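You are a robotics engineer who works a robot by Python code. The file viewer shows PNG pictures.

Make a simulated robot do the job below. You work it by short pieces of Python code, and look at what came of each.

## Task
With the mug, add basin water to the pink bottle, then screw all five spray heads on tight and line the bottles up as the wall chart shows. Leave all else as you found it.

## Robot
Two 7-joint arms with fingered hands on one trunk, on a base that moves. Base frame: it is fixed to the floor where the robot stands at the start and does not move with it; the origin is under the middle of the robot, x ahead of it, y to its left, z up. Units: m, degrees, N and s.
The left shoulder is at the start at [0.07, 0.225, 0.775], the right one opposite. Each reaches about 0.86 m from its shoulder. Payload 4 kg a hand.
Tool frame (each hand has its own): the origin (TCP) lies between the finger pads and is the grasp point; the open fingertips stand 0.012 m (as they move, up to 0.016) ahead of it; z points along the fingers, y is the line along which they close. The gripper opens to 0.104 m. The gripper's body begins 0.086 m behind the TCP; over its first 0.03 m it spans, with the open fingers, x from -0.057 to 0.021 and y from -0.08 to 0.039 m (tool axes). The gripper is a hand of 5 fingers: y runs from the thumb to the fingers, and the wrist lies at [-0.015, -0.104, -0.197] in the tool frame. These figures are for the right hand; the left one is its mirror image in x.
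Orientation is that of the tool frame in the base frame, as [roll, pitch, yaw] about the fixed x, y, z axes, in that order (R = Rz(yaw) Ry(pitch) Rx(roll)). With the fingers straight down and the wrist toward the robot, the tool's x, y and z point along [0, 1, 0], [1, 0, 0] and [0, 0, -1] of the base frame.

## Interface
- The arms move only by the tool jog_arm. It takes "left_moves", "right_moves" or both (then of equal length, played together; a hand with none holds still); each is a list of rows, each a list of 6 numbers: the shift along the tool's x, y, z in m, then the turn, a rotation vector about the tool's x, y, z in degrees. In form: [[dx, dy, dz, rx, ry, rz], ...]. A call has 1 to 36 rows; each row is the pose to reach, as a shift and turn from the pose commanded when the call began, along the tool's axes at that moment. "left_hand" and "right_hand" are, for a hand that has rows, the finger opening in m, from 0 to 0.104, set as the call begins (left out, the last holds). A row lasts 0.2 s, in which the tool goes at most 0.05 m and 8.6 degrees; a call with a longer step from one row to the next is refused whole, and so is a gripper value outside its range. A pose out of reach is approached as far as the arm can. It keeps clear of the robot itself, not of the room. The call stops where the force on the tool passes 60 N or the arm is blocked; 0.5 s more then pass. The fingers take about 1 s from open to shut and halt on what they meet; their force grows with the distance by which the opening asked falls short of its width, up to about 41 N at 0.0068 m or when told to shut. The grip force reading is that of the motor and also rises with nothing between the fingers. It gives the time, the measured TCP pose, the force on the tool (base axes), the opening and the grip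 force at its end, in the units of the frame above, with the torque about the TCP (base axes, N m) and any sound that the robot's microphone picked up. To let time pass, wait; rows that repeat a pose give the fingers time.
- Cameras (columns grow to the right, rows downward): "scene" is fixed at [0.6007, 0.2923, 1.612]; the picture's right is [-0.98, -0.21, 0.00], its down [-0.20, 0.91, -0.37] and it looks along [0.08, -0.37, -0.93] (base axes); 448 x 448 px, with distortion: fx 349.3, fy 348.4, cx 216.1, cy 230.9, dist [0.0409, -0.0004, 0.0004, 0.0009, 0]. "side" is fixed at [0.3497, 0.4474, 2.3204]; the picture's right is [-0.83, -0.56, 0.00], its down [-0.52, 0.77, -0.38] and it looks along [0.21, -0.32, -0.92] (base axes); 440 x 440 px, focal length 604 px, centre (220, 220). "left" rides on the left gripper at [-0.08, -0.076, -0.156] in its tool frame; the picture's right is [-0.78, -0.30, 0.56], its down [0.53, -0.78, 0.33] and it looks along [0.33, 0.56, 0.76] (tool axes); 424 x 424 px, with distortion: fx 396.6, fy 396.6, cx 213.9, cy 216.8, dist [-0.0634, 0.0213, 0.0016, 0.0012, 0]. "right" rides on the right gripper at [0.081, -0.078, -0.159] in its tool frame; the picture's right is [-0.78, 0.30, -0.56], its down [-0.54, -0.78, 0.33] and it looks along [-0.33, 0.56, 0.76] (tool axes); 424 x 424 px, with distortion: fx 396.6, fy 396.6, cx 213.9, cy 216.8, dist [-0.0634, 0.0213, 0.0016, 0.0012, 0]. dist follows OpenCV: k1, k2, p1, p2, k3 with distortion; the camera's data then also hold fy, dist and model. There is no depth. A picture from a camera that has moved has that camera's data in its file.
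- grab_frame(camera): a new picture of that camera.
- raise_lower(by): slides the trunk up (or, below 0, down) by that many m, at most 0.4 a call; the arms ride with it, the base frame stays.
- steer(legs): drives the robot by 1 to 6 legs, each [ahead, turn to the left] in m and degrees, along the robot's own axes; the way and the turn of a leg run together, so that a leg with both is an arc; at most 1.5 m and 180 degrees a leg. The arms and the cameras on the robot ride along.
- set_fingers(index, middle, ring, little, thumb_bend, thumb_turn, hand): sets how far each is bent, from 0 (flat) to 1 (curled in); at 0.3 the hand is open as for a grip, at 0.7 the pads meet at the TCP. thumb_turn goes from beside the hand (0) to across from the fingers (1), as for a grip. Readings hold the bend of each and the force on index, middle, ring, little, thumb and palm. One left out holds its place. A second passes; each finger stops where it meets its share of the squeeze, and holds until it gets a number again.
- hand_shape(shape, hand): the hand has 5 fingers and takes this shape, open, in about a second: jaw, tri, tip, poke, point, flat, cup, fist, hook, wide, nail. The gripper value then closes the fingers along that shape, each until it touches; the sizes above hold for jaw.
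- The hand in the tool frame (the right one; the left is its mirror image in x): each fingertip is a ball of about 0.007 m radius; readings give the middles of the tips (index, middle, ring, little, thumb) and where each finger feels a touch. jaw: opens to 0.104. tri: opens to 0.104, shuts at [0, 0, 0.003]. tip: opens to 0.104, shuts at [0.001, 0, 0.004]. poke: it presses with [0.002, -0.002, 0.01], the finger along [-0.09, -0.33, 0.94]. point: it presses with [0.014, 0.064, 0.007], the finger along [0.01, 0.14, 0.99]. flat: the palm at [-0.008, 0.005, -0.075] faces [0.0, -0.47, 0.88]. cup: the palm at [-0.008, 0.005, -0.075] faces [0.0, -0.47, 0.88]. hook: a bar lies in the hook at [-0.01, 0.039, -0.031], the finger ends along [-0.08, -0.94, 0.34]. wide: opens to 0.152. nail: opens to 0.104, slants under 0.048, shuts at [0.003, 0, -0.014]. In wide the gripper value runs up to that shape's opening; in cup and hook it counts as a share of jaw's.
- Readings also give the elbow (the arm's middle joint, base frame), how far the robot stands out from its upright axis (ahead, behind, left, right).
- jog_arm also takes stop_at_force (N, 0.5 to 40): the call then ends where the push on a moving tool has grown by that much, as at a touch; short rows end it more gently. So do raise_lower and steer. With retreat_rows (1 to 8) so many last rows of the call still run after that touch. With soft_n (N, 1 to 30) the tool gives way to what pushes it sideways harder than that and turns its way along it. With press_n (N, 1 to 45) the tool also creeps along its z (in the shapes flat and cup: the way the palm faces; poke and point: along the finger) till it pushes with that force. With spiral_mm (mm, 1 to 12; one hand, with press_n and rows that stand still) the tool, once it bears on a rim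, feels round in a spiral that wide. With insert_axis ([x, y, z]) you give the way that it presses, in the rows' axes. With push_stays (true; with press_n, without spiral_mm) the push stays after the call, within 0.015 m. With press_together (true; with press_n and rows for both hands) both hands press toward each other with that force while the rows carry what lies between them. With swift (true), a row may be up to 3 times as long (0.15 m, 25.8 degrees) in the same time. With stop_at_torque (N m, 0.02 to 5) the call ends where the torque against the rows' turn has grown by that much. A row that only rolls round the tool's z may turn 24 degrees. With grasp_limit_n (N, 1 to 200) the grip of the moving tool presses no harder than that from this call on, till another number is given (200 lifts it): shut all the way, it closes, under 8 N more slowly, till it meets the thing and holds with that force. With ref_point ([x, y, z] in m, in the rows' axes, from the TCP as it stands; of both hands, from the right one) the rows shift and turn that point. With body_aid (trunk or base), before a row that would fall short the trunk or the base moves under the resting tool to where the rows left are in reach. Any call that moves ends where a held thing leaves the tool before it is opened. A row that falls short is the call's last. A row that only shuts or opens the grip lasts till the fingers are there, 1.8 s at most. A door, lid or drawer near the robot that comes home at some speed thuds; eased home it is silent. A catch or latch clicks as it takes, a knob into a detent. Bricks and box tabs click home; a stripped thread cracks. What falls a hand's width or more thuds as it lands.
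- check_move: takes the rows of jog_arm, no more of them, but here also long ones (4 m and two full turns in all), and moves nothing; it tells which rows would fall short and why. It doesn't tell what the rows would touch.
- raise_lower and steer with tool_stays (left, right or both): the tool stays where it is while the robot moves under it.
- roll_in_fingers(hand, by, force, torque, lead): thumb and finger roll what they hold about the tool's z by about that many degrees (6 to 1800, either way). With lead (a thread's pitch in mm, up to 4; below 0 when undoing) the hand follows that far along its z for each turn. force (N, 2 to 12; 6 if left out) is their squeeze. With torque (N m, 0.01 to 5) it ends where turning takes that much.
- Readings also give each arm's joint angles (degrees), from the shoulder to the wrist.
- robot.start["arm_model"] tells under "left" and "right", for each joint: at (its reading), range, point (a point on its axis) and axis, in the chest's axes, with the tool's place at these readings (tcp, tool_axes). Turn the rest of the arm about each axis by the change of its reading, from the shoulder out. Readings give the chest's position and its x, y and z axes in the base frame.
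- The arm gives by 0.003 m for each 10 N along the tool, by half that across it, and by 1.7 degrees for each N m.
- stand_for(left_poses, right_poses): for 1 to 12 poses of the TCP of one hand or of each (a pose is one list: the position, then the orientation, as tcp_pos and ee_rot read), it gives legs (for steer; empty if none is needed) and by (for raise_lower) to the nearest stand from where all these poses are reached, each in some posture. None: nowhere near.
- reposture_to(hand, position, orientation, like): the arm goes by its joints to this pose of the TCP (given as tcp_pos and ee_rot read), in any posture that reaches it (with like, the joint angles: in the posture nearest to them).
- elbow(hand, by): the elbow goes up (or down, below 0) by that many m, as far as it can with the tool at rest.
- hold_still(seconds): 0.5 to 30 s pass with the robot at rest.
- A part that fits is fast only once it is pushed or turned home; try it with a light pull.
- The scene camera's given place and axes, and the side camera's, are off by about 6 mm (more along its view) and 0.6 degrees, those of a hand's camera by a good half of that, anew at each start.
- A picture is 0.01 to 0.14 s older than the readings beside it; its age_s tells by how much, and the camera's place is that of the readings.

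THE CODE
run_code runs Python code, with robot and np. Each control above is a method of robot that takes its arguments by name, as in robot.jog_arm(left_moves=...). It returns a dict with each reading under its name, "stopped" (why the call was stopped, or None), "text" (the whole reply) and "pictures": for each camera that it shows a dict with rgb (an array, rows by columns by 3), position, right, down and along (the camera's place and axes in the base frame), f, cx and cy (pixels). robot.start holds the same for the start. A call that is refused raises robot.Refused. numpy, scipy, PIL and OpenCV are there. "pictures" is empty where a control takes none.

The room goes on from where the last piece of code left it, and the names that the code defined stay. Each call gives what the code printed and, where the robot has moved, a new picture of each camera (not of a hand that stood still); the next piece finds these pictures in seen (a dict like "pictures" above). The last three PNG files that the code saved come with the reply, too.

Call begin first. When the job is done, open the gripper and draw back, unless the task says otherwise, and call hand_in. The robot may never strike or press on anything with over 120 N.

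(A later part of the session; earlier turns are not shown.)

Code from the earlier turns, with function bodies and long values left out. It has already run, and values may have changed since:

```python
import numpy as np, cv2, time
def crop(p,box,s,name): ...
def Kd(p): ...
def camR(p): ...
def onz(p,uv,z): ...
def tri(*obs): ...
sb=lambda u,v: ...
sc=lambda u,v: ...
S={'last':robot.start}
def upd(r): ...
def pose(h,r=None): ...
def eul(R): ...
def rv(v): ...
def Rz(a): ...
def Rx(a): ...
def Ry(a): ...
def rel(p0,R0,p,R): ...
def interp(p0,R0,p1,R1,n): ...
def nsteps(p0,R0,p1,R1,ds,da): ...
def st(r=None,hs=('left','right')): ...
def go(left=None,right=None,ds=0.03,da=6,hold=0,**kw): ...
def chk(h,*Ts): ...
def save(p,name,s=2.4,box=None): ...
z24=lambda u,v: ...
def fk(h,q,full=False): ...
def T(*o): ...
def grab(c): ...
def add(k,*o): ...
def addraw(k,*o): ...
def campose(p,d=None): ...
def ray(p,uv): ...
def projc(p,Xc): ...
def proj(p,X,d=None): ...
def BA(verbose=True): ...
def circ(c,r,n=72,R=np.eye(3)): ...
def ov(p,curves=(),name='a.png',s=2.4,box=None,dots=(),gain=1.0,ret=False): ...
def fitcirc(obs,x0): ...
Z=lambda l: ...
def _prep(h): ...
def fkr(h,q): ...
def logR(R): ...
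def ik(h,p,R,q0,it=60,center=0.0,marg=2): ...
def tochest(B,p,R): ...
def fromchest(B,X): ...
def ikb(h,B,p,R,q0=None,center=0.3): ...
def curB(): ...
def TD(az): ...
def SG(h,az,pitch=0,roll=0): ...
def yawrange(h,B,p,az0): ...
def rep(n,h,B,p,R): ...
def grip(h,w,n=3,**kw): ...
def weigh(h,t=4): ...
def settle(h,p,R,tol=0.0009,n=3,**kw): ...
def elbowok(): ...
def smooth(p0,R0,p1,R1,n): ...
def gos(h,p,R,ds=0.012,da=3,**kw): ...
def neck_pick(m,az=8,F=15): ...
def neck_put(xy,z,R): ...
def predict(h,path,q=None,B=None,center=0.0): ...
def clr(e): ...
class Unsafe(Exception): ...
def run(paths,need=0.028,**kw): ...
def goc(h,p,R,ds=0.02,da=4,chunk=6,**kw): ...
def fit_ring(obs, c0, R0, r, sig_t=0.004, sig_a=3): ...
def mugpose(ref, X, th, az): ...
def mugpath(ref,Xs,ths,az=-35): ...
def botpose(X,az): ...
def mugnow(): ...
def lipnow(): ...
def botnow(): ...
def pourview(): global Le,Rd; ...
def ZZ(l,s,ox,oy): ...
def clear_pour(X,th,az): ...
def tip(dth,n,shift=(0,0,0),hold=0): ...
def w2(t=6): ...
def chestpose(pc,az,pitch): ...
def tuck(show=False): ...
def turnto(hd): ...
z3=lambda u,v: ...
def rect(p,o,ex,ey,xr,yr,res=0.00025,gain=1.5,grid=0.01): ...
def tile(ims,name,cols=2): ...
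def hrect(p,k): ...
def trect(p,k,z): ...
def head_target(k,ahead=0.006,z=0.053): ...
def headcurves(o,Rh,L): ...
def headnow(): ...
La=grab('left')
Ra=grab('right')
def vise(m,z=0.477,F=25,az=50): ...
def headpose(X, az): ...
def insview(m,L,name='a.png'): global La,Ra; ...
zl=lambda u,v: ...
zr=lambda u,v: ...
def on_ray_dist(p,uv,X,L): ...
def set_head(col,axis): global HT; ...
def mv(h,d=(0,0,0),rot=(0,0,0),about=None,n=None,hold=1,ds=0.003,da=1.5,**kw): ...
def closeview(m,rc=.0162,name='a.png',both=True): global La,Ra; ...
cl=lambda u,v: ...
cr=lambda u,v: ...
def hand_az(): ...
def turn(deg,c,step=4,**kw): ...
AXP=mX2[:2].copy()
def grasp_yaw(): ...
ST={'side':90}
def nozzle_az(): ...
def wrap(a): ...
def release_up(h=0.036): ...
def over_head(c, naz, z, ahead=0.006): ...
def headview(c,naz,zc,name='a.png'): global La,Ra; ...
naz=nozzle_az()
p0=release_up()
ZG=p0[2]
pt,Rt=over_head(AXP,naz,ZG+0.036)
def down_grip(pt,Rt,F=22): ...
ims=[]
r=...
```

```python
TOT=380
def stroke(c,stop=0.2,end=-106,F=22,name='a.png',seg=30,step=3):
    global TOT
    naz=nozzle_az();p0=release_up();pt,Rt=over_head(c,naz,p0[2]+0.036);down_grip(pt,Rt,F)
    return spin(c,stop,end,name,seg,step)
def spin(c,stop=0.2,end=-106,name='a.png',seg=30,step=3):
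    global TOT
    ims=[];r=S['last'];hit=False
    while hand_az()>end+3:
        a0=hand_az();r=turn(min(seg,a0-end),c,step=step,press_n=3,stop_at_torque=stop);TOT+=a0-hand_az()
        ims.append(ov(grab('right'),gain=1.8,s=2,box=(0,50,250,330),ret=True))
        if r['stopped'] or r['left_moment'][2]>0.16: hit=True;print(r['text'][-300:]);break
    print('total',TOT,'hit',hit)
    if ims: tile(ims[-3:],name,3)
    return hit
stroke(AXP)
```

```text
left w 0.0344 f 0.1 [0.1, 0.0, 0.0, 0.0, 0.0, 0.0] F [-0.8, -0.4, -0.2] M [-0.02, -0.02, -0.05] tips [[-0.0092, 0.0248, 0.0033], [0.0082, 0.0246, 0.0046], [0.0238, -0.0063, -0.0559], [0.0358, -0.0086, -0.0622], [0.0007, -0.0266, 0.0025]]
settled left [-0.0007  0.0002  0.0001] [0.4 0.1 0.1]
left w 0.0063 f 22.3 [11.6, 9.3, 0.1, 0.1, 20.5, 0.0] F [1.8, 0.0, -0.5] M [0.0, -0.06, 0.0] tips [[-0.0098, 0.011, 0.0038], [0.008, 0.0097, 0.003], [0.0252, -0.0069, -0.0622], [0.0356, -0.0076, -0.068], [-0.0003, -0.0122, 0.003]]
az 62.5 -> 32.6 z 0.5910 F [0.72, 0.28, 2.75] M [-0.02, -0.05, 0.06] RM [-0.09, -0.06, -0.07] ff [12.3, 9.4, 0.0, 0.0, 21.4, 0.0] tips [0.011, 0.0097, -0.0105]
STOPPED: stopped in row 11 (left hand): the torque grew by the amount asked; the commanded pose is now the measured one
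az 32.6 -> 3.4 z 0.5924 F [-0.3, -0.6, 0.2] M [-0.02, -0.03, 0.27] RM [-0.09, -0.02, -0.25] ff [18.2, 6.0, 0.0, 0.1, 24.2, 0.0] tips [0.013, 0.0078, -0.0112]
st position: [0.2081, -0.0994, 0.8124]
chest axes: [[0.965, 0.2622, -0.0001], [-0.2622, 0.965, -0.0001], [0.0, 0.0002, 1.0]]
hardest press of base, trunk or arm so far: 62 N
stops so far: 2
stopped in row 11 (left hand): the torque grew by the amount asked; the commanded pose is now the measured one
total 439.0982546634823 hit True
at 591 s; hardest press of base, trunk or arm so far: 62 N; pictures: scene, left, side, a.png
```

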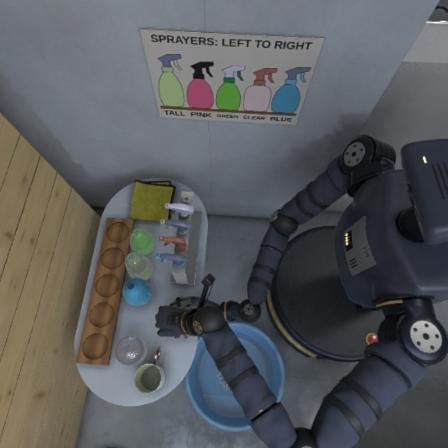

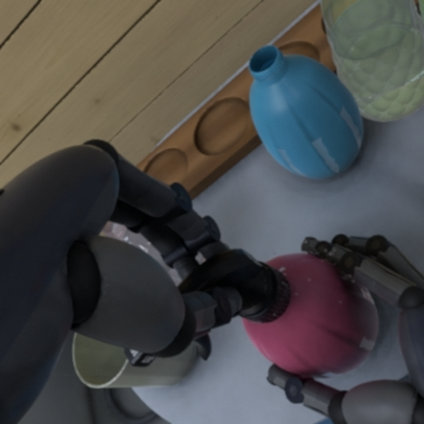

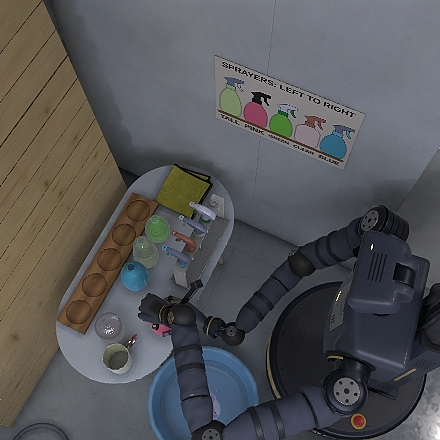

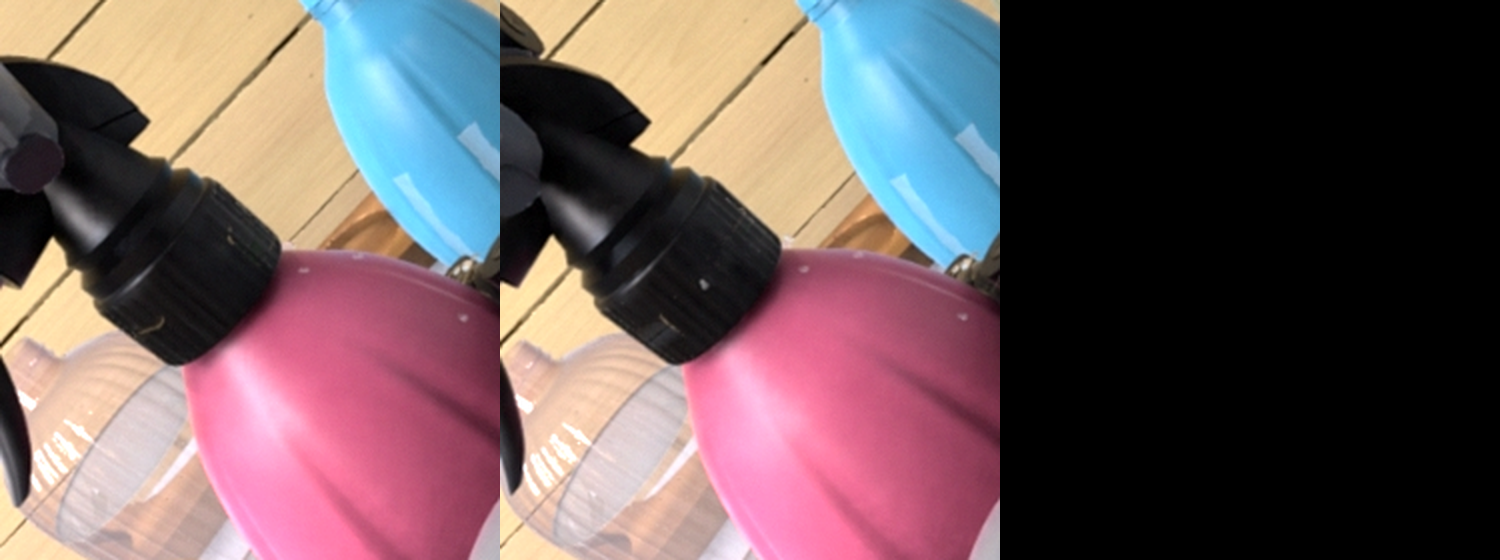

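```python
Rs=[grab('right')];Ls=[grab('left')]
r=upd(robot.jog_arm(left_moves=[[0]*6]*3,right_moves=[[0]*6]*3,left_hand=0.0,right_hand=0.0,grasp_limit_n=40))
print(r['left_finger forces'],r['right_finger forces'],r['left_moment'],r['right_moment'])
def mz(n=6):
    v=[]
    for i in range(n):
        r=upd(robot.hold_still(seconds=0.5));v.append([r['left_moment'][2],r['right_moment'][2]])
    return np.mean(v,0).round(3)
for i in range(5):
    r=turn(4,AXP,step=1.5,stop_at_torque=0.3);m_=mz(3);print('   Mz',m_,'noz',round(nozzle_az(),1))
    Rs.append(grab('right'));Ls.append(grab('left'))
    if m_[0]>0.55: break
tile([ov(p,gain=2.2,s=3,box=(0,60,200,320),ret=True) for p in Rs],'a.png',3)
tile([ov(p,gain=2.2,s=2.4,box=(100,170,350,400),ret=True) for p in Ls],'b.png',3)
```

```text
[27.4, 13.3, 0.1, 0.1, 40.7, 0.0] [21.0, 13.2, 5.0, 0.0, 40.5, 0.1] [-0.01, -0.04, 0.37] [-0.11, 0.01, -0.36]
az 3.6 -> 0.0 z 0.5921 F [-0.94, -1.14, -0.15] M [-0.01, -0.02, 0.43] RM [-0.11, 0.0, -0.37] ff [28.5, 12.6, 0.1, 0.0, 41.3, 0.1] tips [0.0133, 0.0078, -0.0117]
   Mz [ 0.43 -0.39] noz 107.5
az 0.0 -> -4.4 z 0.5915 F [-0.17, -0.21, 0.22] M [0.05, -0.08, 0.42] RM [-0.13, -0.02, -0.5] ff [31.8, 9.6, 0.0, 0.1, 41.4, 0.0] tips [0.0133, 0.0071, -0.0108]
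   Mz [ 0.403 -0.407] noz 101.8
az -4.5 -> -8.3 z 0.5918 F [0.1, 0.54, -0.07] M [0.03, -0.09, 0.47] RM [-0.1, -0.03, -0.44] ff [27.4, 17.3, 0.0, 0.0, 42.6, 0.0] tips [0.0129, 0.0084, -0.0111]
   Mz [ 0.42 -0.43] noz 98.0
az -8.3 -> -11.9 z 0.5916 F [-0.43, 0.73, 0.1] M [0.0, -0.09, 0.51] RM [-0.08, 0.02, -0.49] ff [29.2, 14.7, 0.1, 0.1, 43.0, 0.1] tips [0.0129, 0.0084, -0.0115]
   Mz [ 0.473 -0.453] noz 94.4
az -11.9 -> -16.0 z 0.5929 F [-1.07, 0.91, 0.57] M [0.02, -0.1, 0.5] RM [-0.02, 0.06, -0.47] ff [30.3, 13.8, 0.0, 0.0, 44.2, 0.1] tips [0.0127, 0.0084, -0.0106]
   Mz [ 0.503 -0.493] noz 91.8
at 607 s; hardest press of base, trunk or arm so far: 62 N; pictures: scene, right, left, side, a.png, b.png
```

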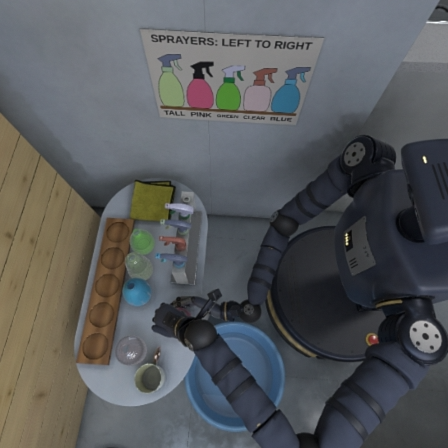

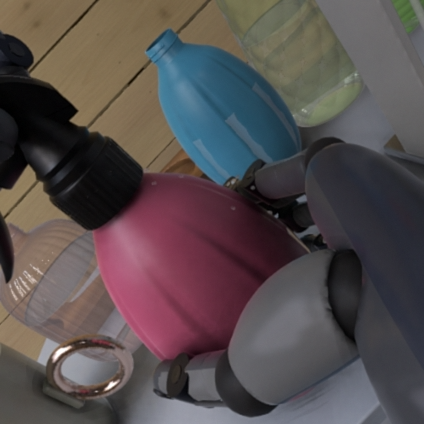

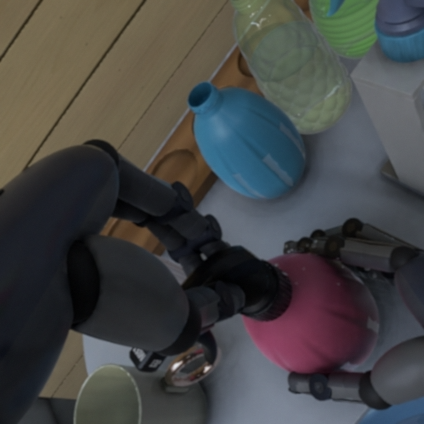

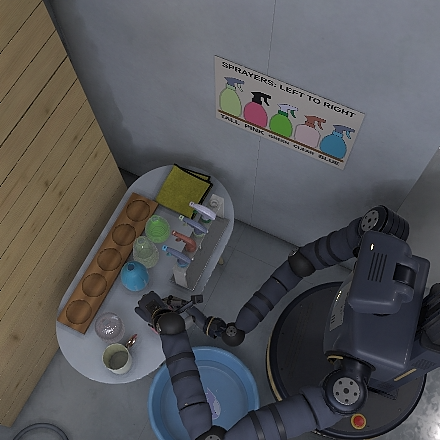

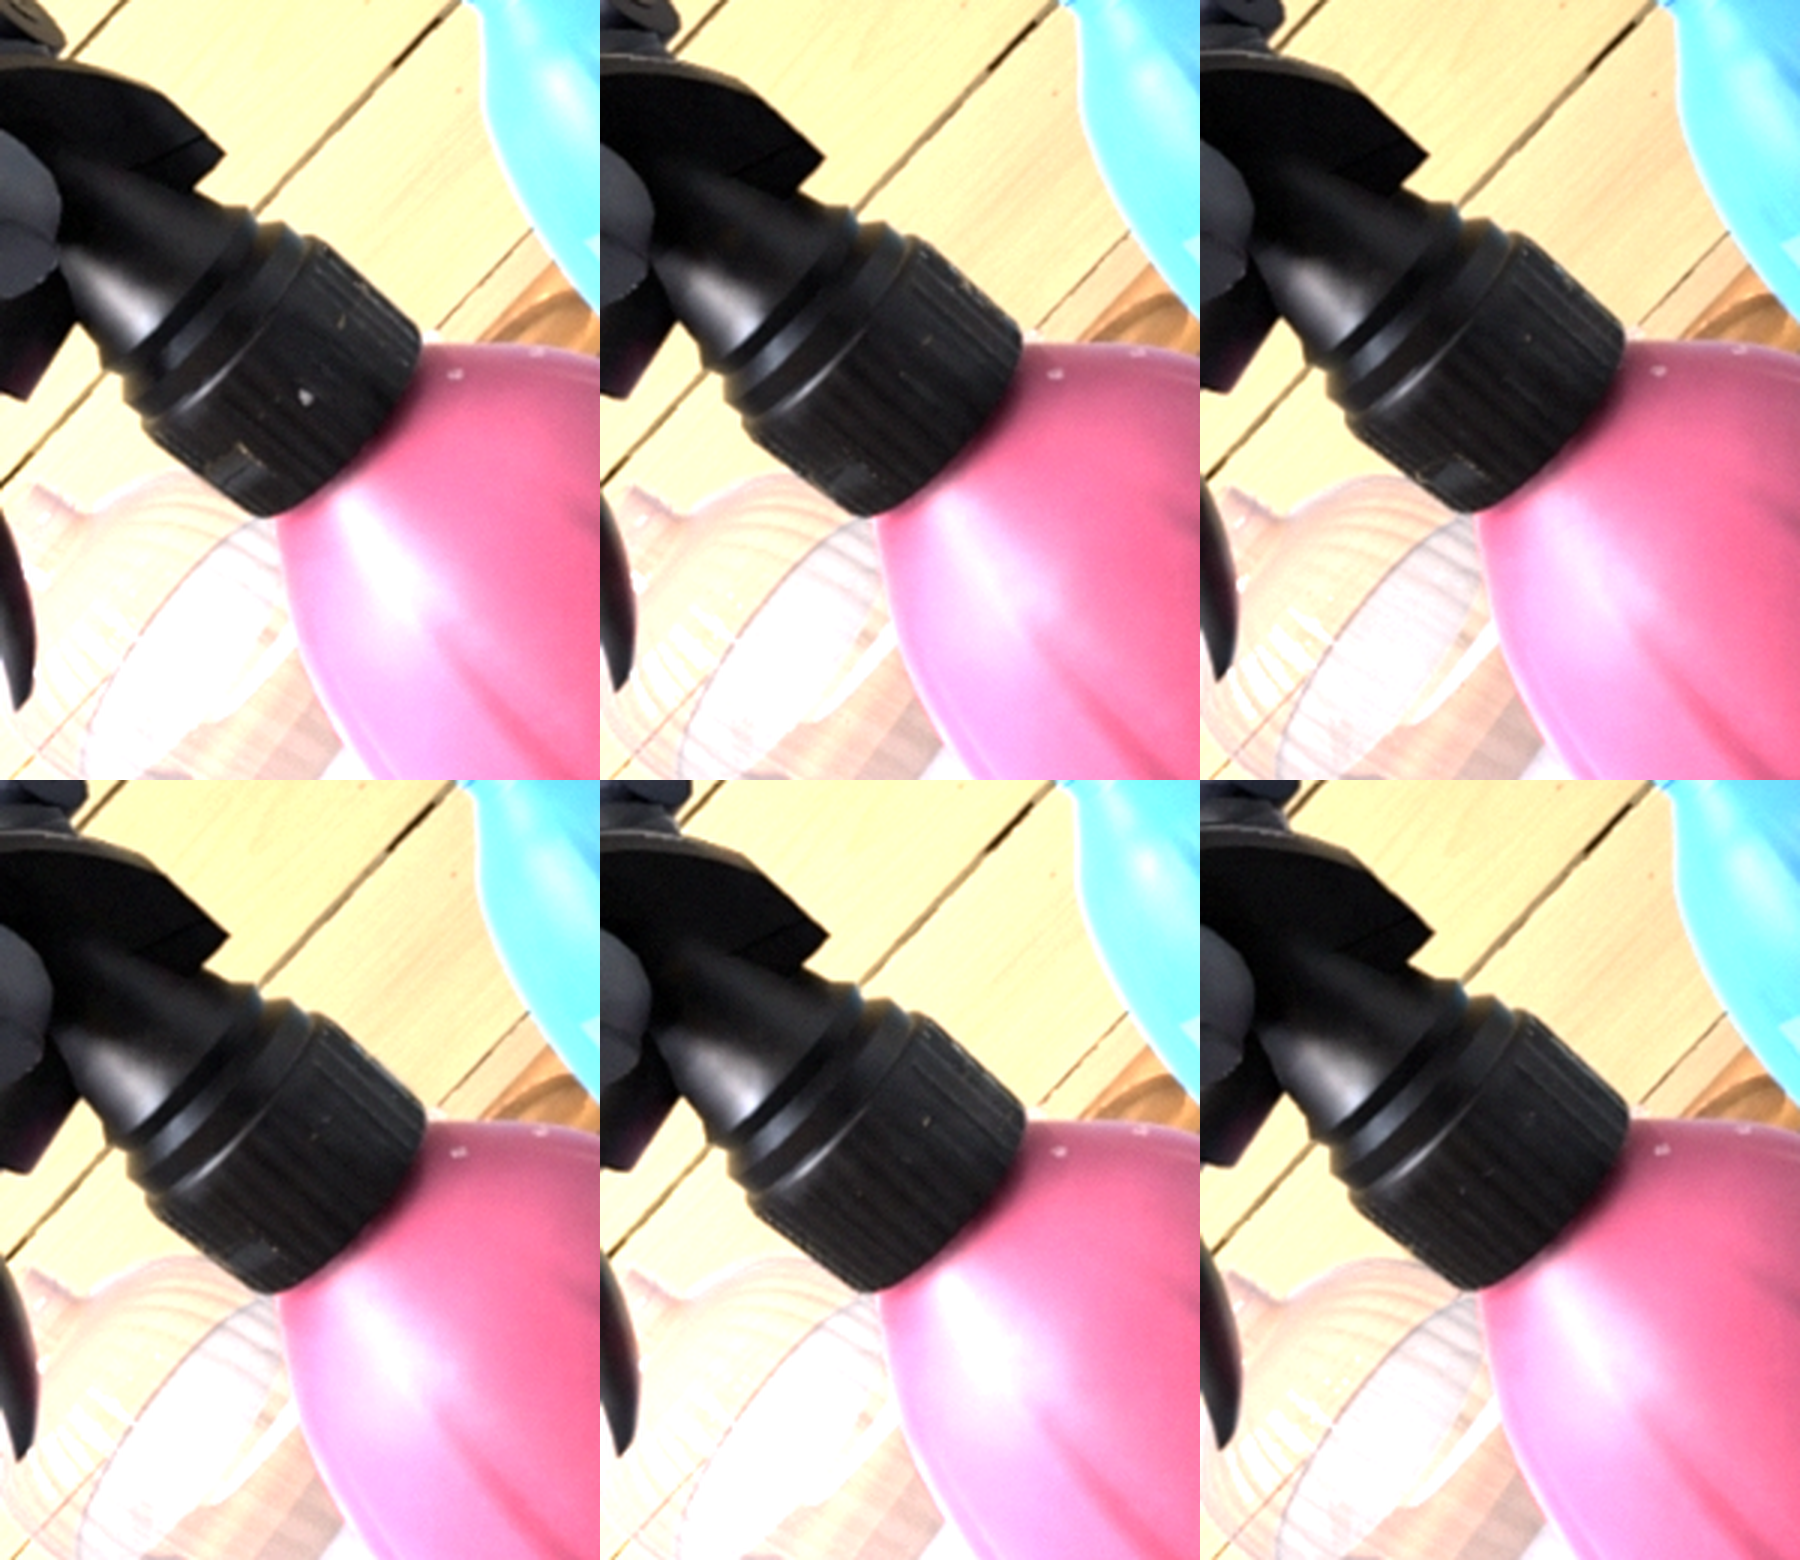

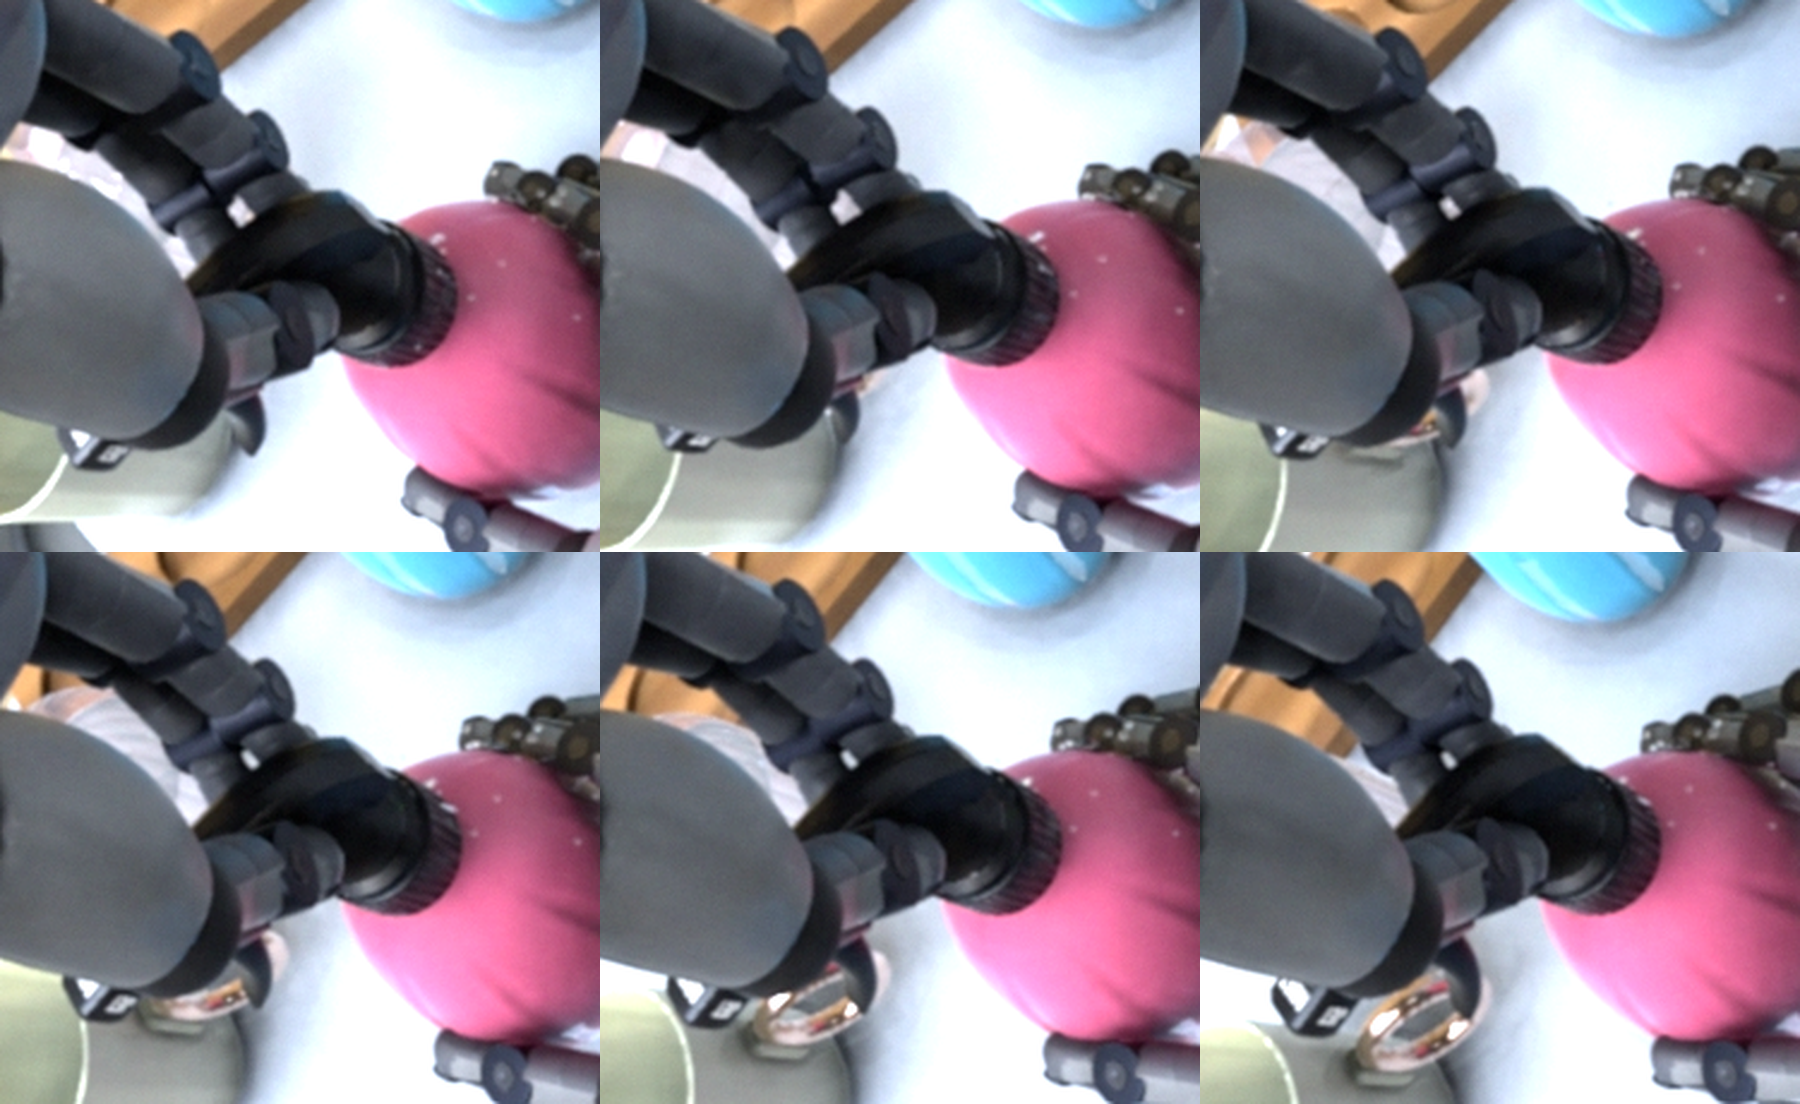

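```python
lab=[(105,452),(695-600,440),(1305-1200,445),(117,1005-552),(727-600,1005-552),(1330-1200,1017-552)]
for p,uv,m_ in zip(Ls,lab,[.27,.43,.40,.42,.47,.50]):
    X=onz(p,ZZ([uv],2.4,100,170)[0],0.5385+0.056);v=X[:2]-AXP;print(m_,np.degrees(np.arctan2(v[1],v[0])).round(1),np.linalg.norm(v).round(4))
```

```text
0.27 113.2 0.0598
0.43 104.9 0.0614
0.4 105.2 0.0587
0.42 103.5 0.0569
0.47 101.3 0.0568
0.5 101.8 0.056
at 607 s; hardest press of base, trunk or arm so far: 62 N; pictures: none, as the robot has not moved
```

```python
def wrench_pose(c,N,z,hw=0.0075,gap=0.003,front=0.040,rear=-0.004,hwr=None):
    hwr=hw+0.001 if hwr is None else hwr
    F_=np.array([front,hw-0.001+0.007+gap]);B_=np.array([rear,-(hwr+0.007+gap)]);L=np.linalg.norm(F_-B_);w=np.sqrt(L*L-0.009**2)-0.014
    opts=[]
    for th,ix in ((F_,B_),(B_,F_)):
        v=ix-th;az=wrap(N+np.degrees(np.arctan2(v[1],v[0]))+np.degrees(np.arctan2(0.009,w+0.014)))
        thw=np.r_[c[:2],z]+Rz(N)@np.r_[th,0];opts.append((az,thw+(w/2+0.007)*(Rz(az)@[1,0,0])))
    az,pt=min(opts,key=lambda o:abs(o[0]-15));return pt,az,w
def to_az(pt,az):
    p,R=pose('left');a0=hand_az();n=int(max(abs(az-a0)/6,np.linalg.norm(pt-p)/0.015))+2
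    pth=[(p+(pt-p)*t,TD(a0+(az-a0)*t)) for t in np.linspace(0,1,n+1)[1:]]
    r=run({'left':pth+[pth[-1]]});settle('left',pt,TD(az),n=2)
r=turn(-10,AXP,step=3)
r=grip('left',0.0415,n=3,grasp_limit_n=200);r=mv('left',[0,0,0.036],ds=0.006,stop_at_force=3)
N=102;ZC=0.5385
pt,az,w=wrench_pose(AXP,N,ZC+0.054);print(pt,az,w)
to_az(pt+[0,0,0.036],az)
headview(AXP,N,ZC)
```

```text
az -15.9 -> -6.5 z 0.5913 F [-1.76, 1.96, 2.97] M [0.03, -0.05, 0.31] RM [0.02, 0.14, -0.3] ff [24.4, 16.2, 0.1, 0.0, 41.5, 0.0] tips [0.0141, 0.0093, -0.0116]
left w 0.043 f 0.1 [0.0, 0.0, 0.1, 0.1, 0.0, 0.0] F [0.8, -0.4, 0.3] M [0.0, 0.0, 0.02] tips [[-0.0089, 0.028, 0.0041], [0.0089, 0.0285, 0.0029], [0.0247, -0.0076, -0.0564], [0.036, -0.008, -0.0626], [-0.0003, -0.0295, 0.0033]]
[0.7536 0.2028 0.5925] -30.287952330240216 0.04149774770204643
settled left [-0.0003 -0.0007 -0.0003] [0.4 0.  0.3]
at 614 s; hardest press of base, trunk or arm so far: 62 N; pictures: scene, left, side, a.png
```

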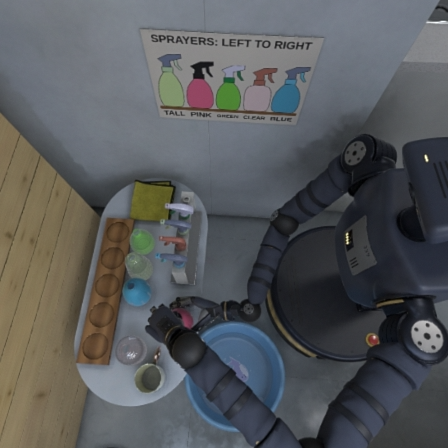

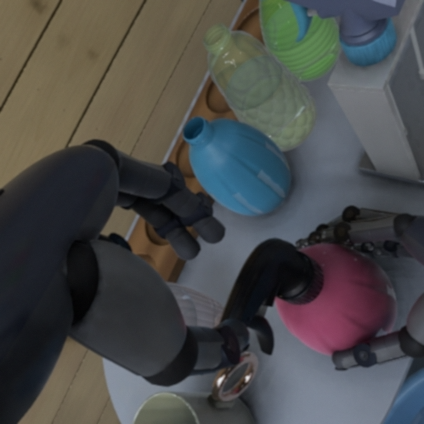

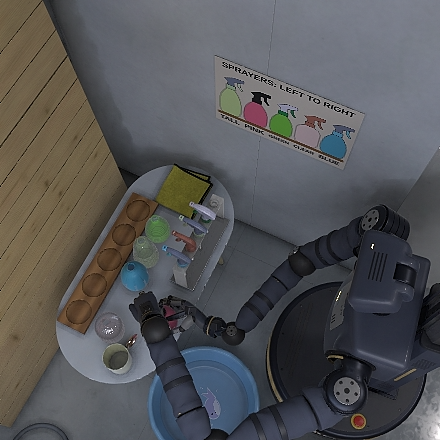

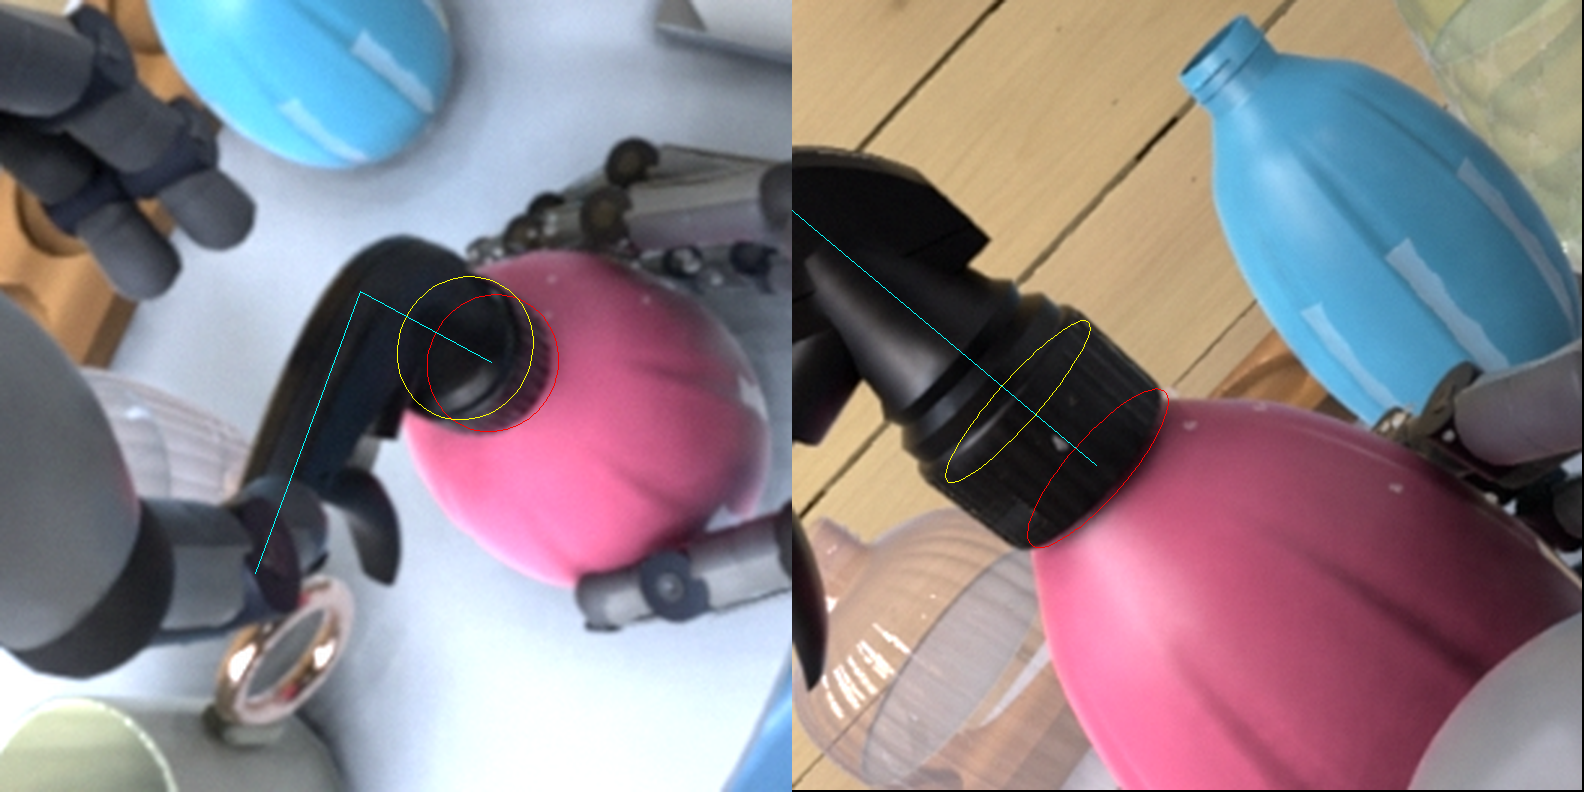

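```python
r=go(left=(pt,TD(az)),ds=0.004,stop_at_force=2.5)
def wrench_steps(n,deg,lim,show=True):
    global Rs,Ls
    out=[]
    for i in range(n):
        r=S['last'];F=np.array(r.get('left_mean force',[0,0,0]));d=np.r_[np.clip(F[:2]*0.00025,-0.0012,0.0012),0]
        r=mv('left',d,[0,0,-deg],da=1.5,hold=3,stop_at_torque=0.35)
        a=[[r['left_moment'][2],r['right_moment'][2]]]
        for k in range(2): r2=upd(robot.hold_still(seconds=0.5));a.append([r2['left_moment'][2],r2['right_moment'][2]])
        m_=np.mean(a,0);F=np.array(r2['left_mean force'])
        print('az %.1f'%hand_az(),'Mz',m_.round(2),'F',F,'ff',r2['left_finger forces'][:2]+r2['left_finger forces'][4:5],np.array(r2['left_fingertips'])[[0,4]].tolist())
        Rs.append(grab('right'));Ls.append(grab('left'));out.append(m_)
        if max(m_[0],-m_[1])>lim: break
    return out
Rs=[grab('right')];Ls=[grab('left')]
if not r['stopped']: o_=wrench_steps(8,3.5,0.62)
tile([ov(p,gain=2.0,s=2,box=(0,60,200,320),ret=True) for p in Rs],'a.png',5)
tile([ov(p,gain=2.0,s=2,box=(130,170,350,424),ret=True) for p in Ls],'b.png',4)
```

```text
az -34.1 Mz [-0.   -0.01] F [ 0.16  0.34 -0.02] ff [0.0, 0.0, 0.0] [[-0.0089, 0.028, 0.0041], [-0.0003, -0.0295, 0.0033]]
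az -37.3 Mz [0.01 0.01] F [ 0.33 -0.04  0.05] ff [0.0, 0.2, 0.0] [[-0.0089, 0.028, 0.0041], [-0.0003, -0.0295, 0.0033]]
az -40.8 Mz [-0.01  0.  ] F [-0.01  0.15 -0.11] ff [0.1, 0.0, 0.0] [[-0.0089, 0.028, 0.0041], [-0.0003, -0.0295, 0.0033]]
az -44.3 Mz [0. 0.] F [ 0.27  0.09 -0.35] ff [0.8, 0.0, 0.2] [[-0.0089, 0.028, 0.0041], [-0.0003, -0.0295, 0.0033]]
az -47.7 Mz [ 0.15 -0.15] F [ 1.37 -0.69 -1.37] ff [4.0, 0.0, 2.9] [[-0.0087, 0.0276, 0.0042], [0.0002, -0.0297, 0.0023]]
az -50.5 Mz [ 0.5  -0.41] F [ 1.39 -0.25  0.14] ff [9.3, 0.1, 8.2] [[-0.0087, 0.0276, 0.0042], [-0.0004, -0.029, 0.0029]]
az -54.0 Mz [ 0.57 -0.52] F [ 1.89 -0.59 -0.51] ff [11.2, 0.0, 9.0] [[-0.0087, 0.0276, 0.0042], [0.0004, -0.0291, 0.0028]]
az -57.4 Mz [ 0.65 -0.57] F [ 2.61 -1.35 -1.35] ff [12.6, 0.0, 10.1] [[-0.0085, 0.0279, 0.004], [-0.0001, -0.0291, 0.0038]]
at 637 s; hardest press of base, trunk or arm so far: 62 N; pictures: scene, left, side, a.png, b.png
```

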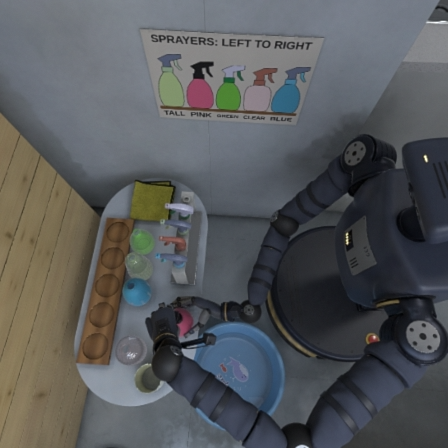

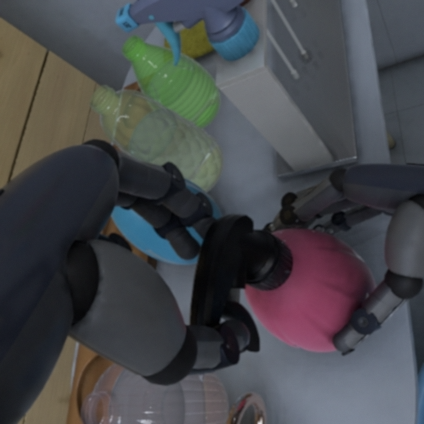

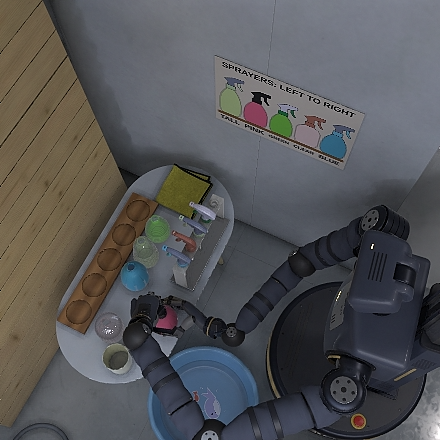

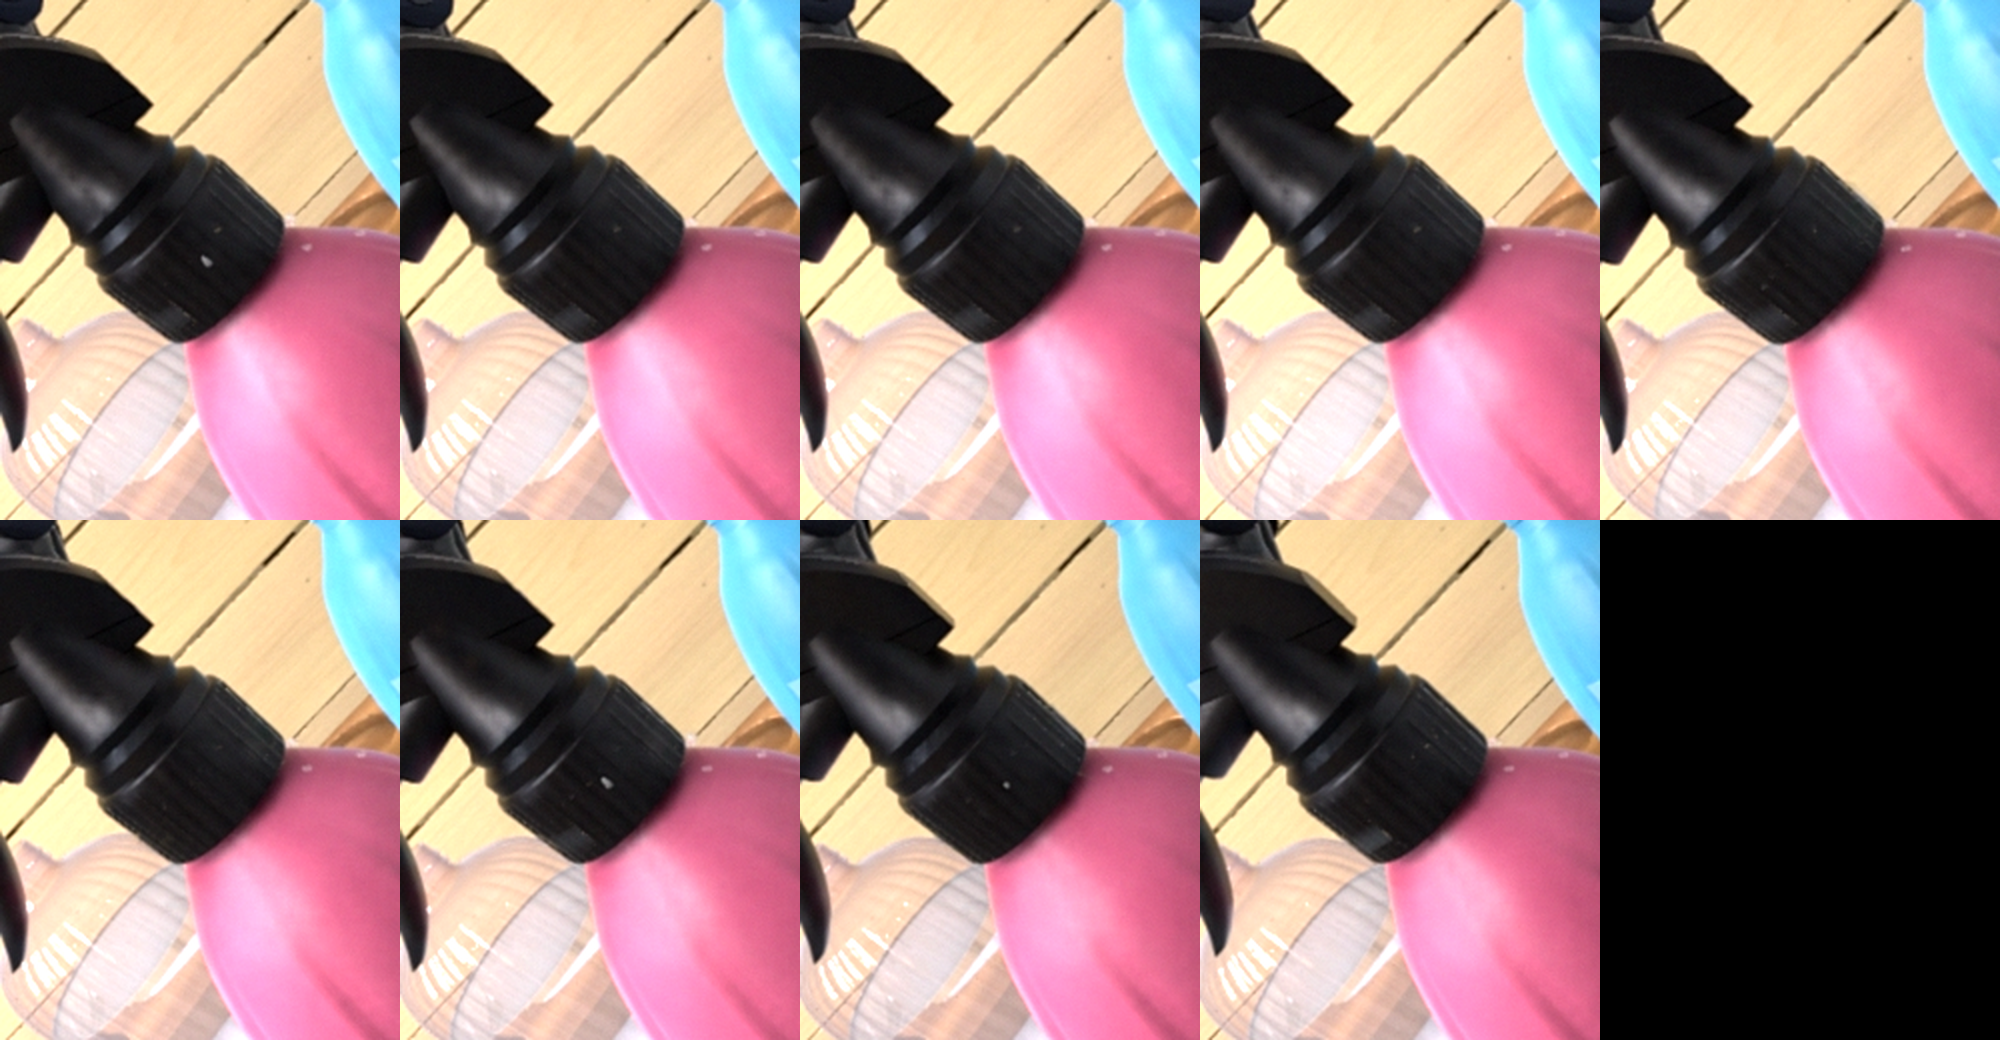

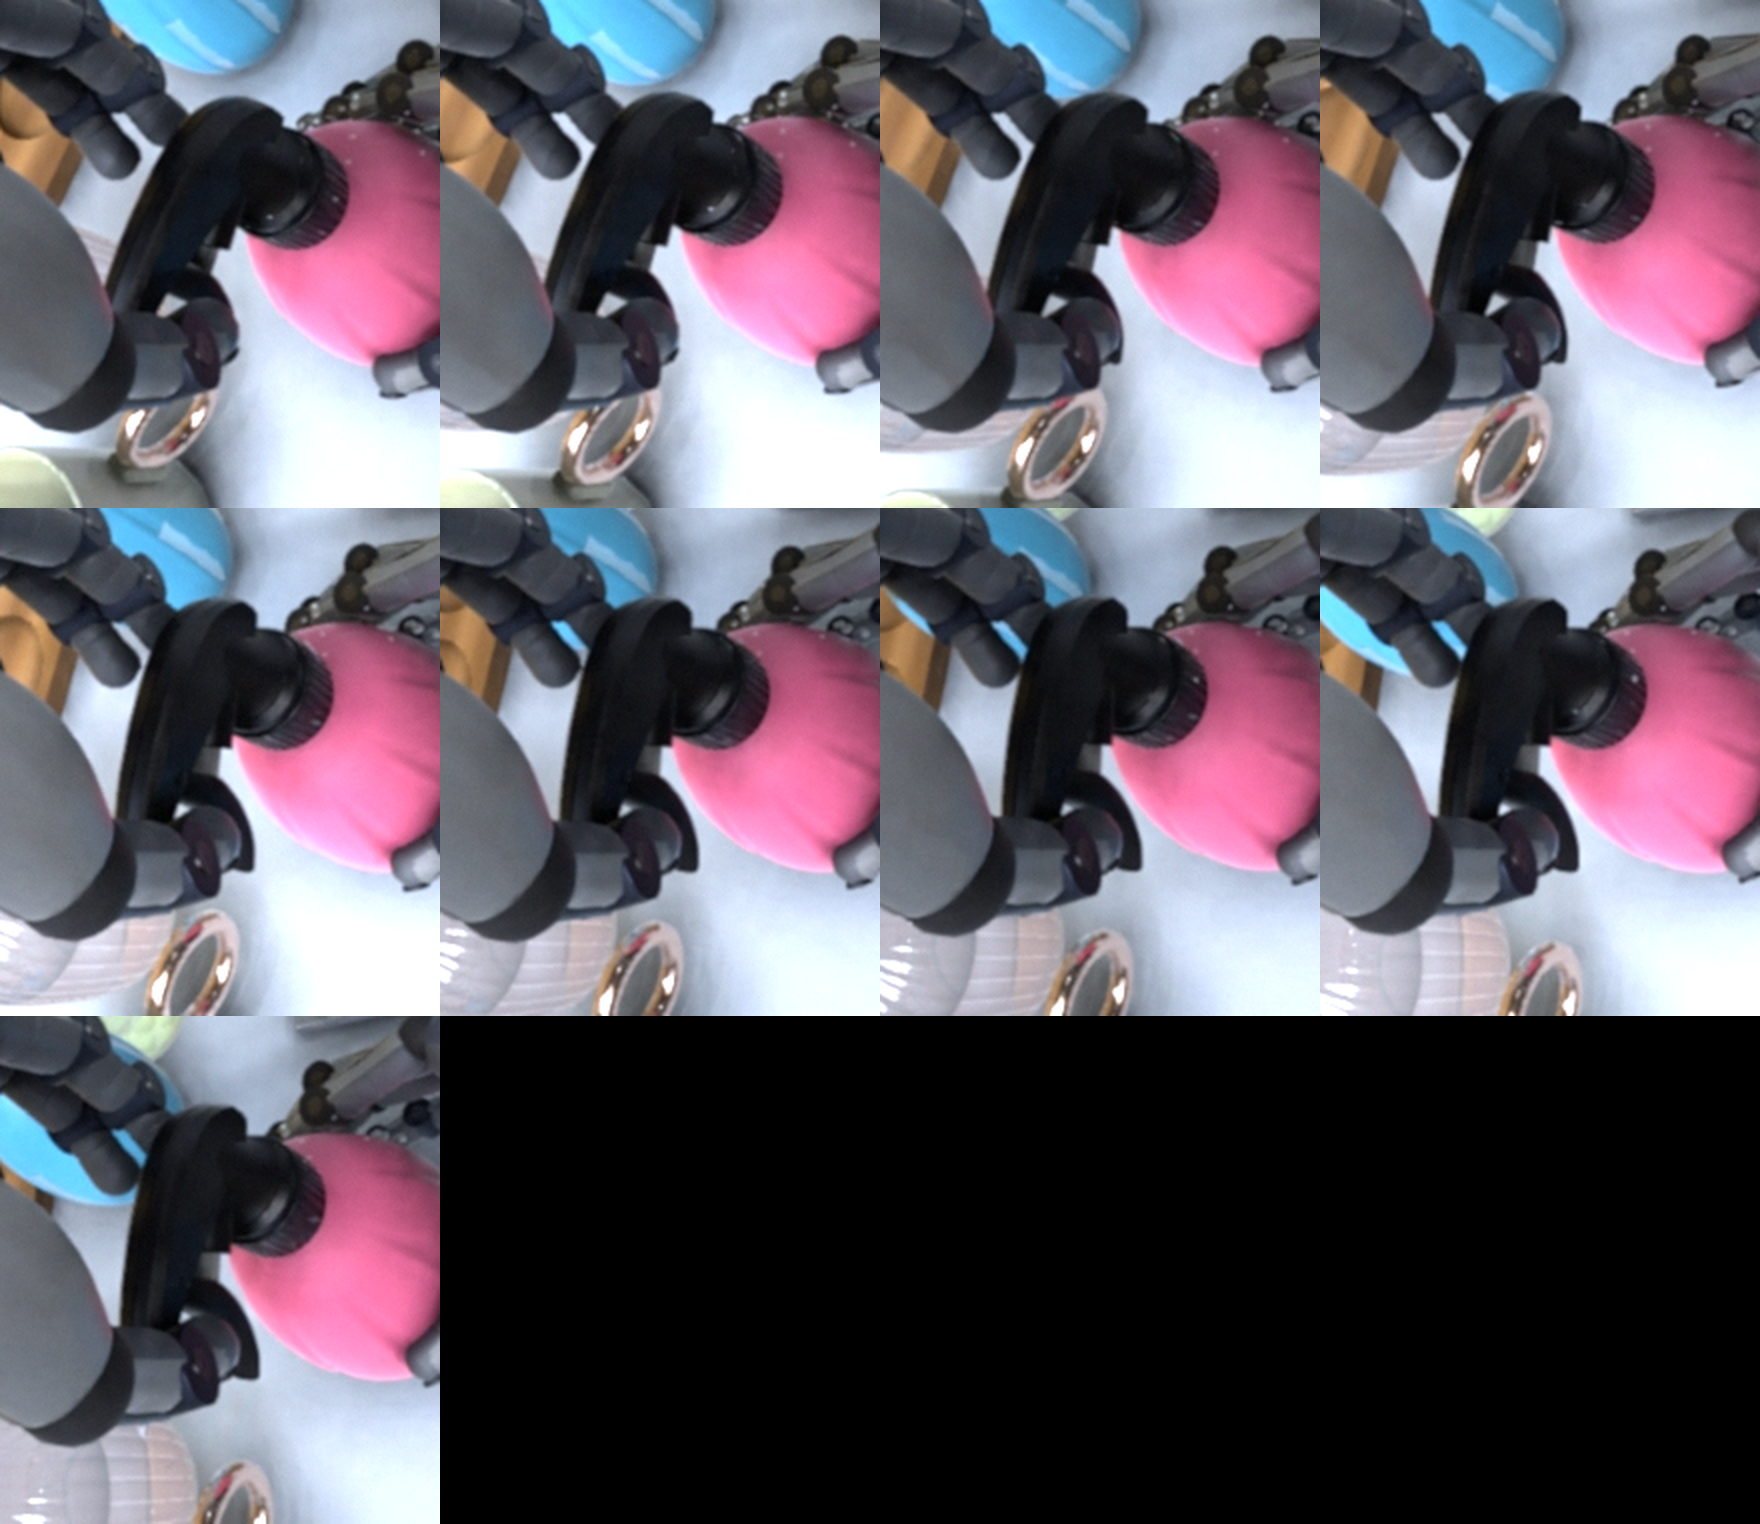

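```python
Rs=[grab('right')];Ls=[grab('left')]
def wrench_steps(n,deg,lim,c=None):
    global Rs,Ls
    out=[]
    for i in range(n):
        r=S['last'];F=np.array(r.get('left_mean force',[0,0,0]));d=np.r_[np.clip(F[:2]*0.00025,-0.0012,0.0012),0]
        r=mv('left',d,[0,0,-deg],da=1.5,hold=3,stop_at_torque=0.3,about=None if c is None else [c[0],c[1],0])
        a=[[r['left_moment'][2],r['right_moment'][2]]];txt=r['text']
        for k in range(2): r2=upd(robot.hold_still(seconds=0.5));a.append([r2['left_moment'][2],r2['right_moment'][2]]);txt+=r2['text']
        m_=np.mean(a,0);F=np.array(r2['left_mean force'])
        print('az %.1f'%hand_az(),'Mz',m_.round(2),'F',F,'ff',r2['left_finger forces'][:2]+r2['left_finger forces'][4:5],[l for l in txt.split('\n') if any(w in l for w in('sound','click','crack','heard','thud'))])
        Rs.append(grab('right'));Ls.append(grab('left'));out.append(m_)
        if (m_[0]-m_[1])/2>lim or r['stopped']: break
    return out
o_=wrench_steps(6,2.5,0.8,AXP)
tile([ov(p,gain=2.0,s=2.4,box=(0,60,240,320),ret=True) for p in Rs],'a.png',3)
```

```text
az -59.7 Mz [ 0.79 -0.75] F [ 2.43 -0.65 -0.6 ] ff [16.2, 0.1, 13.4] []
az -61.8 Mz [ 1.07 -1.01] F [ 1.7  -0.54 -1.65] ff [19.1, 0.0, 17.7] []
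at 643 s; hardest press of base, trunk or arm so far: 62 N; pictures: scene, left, side, a.png
```

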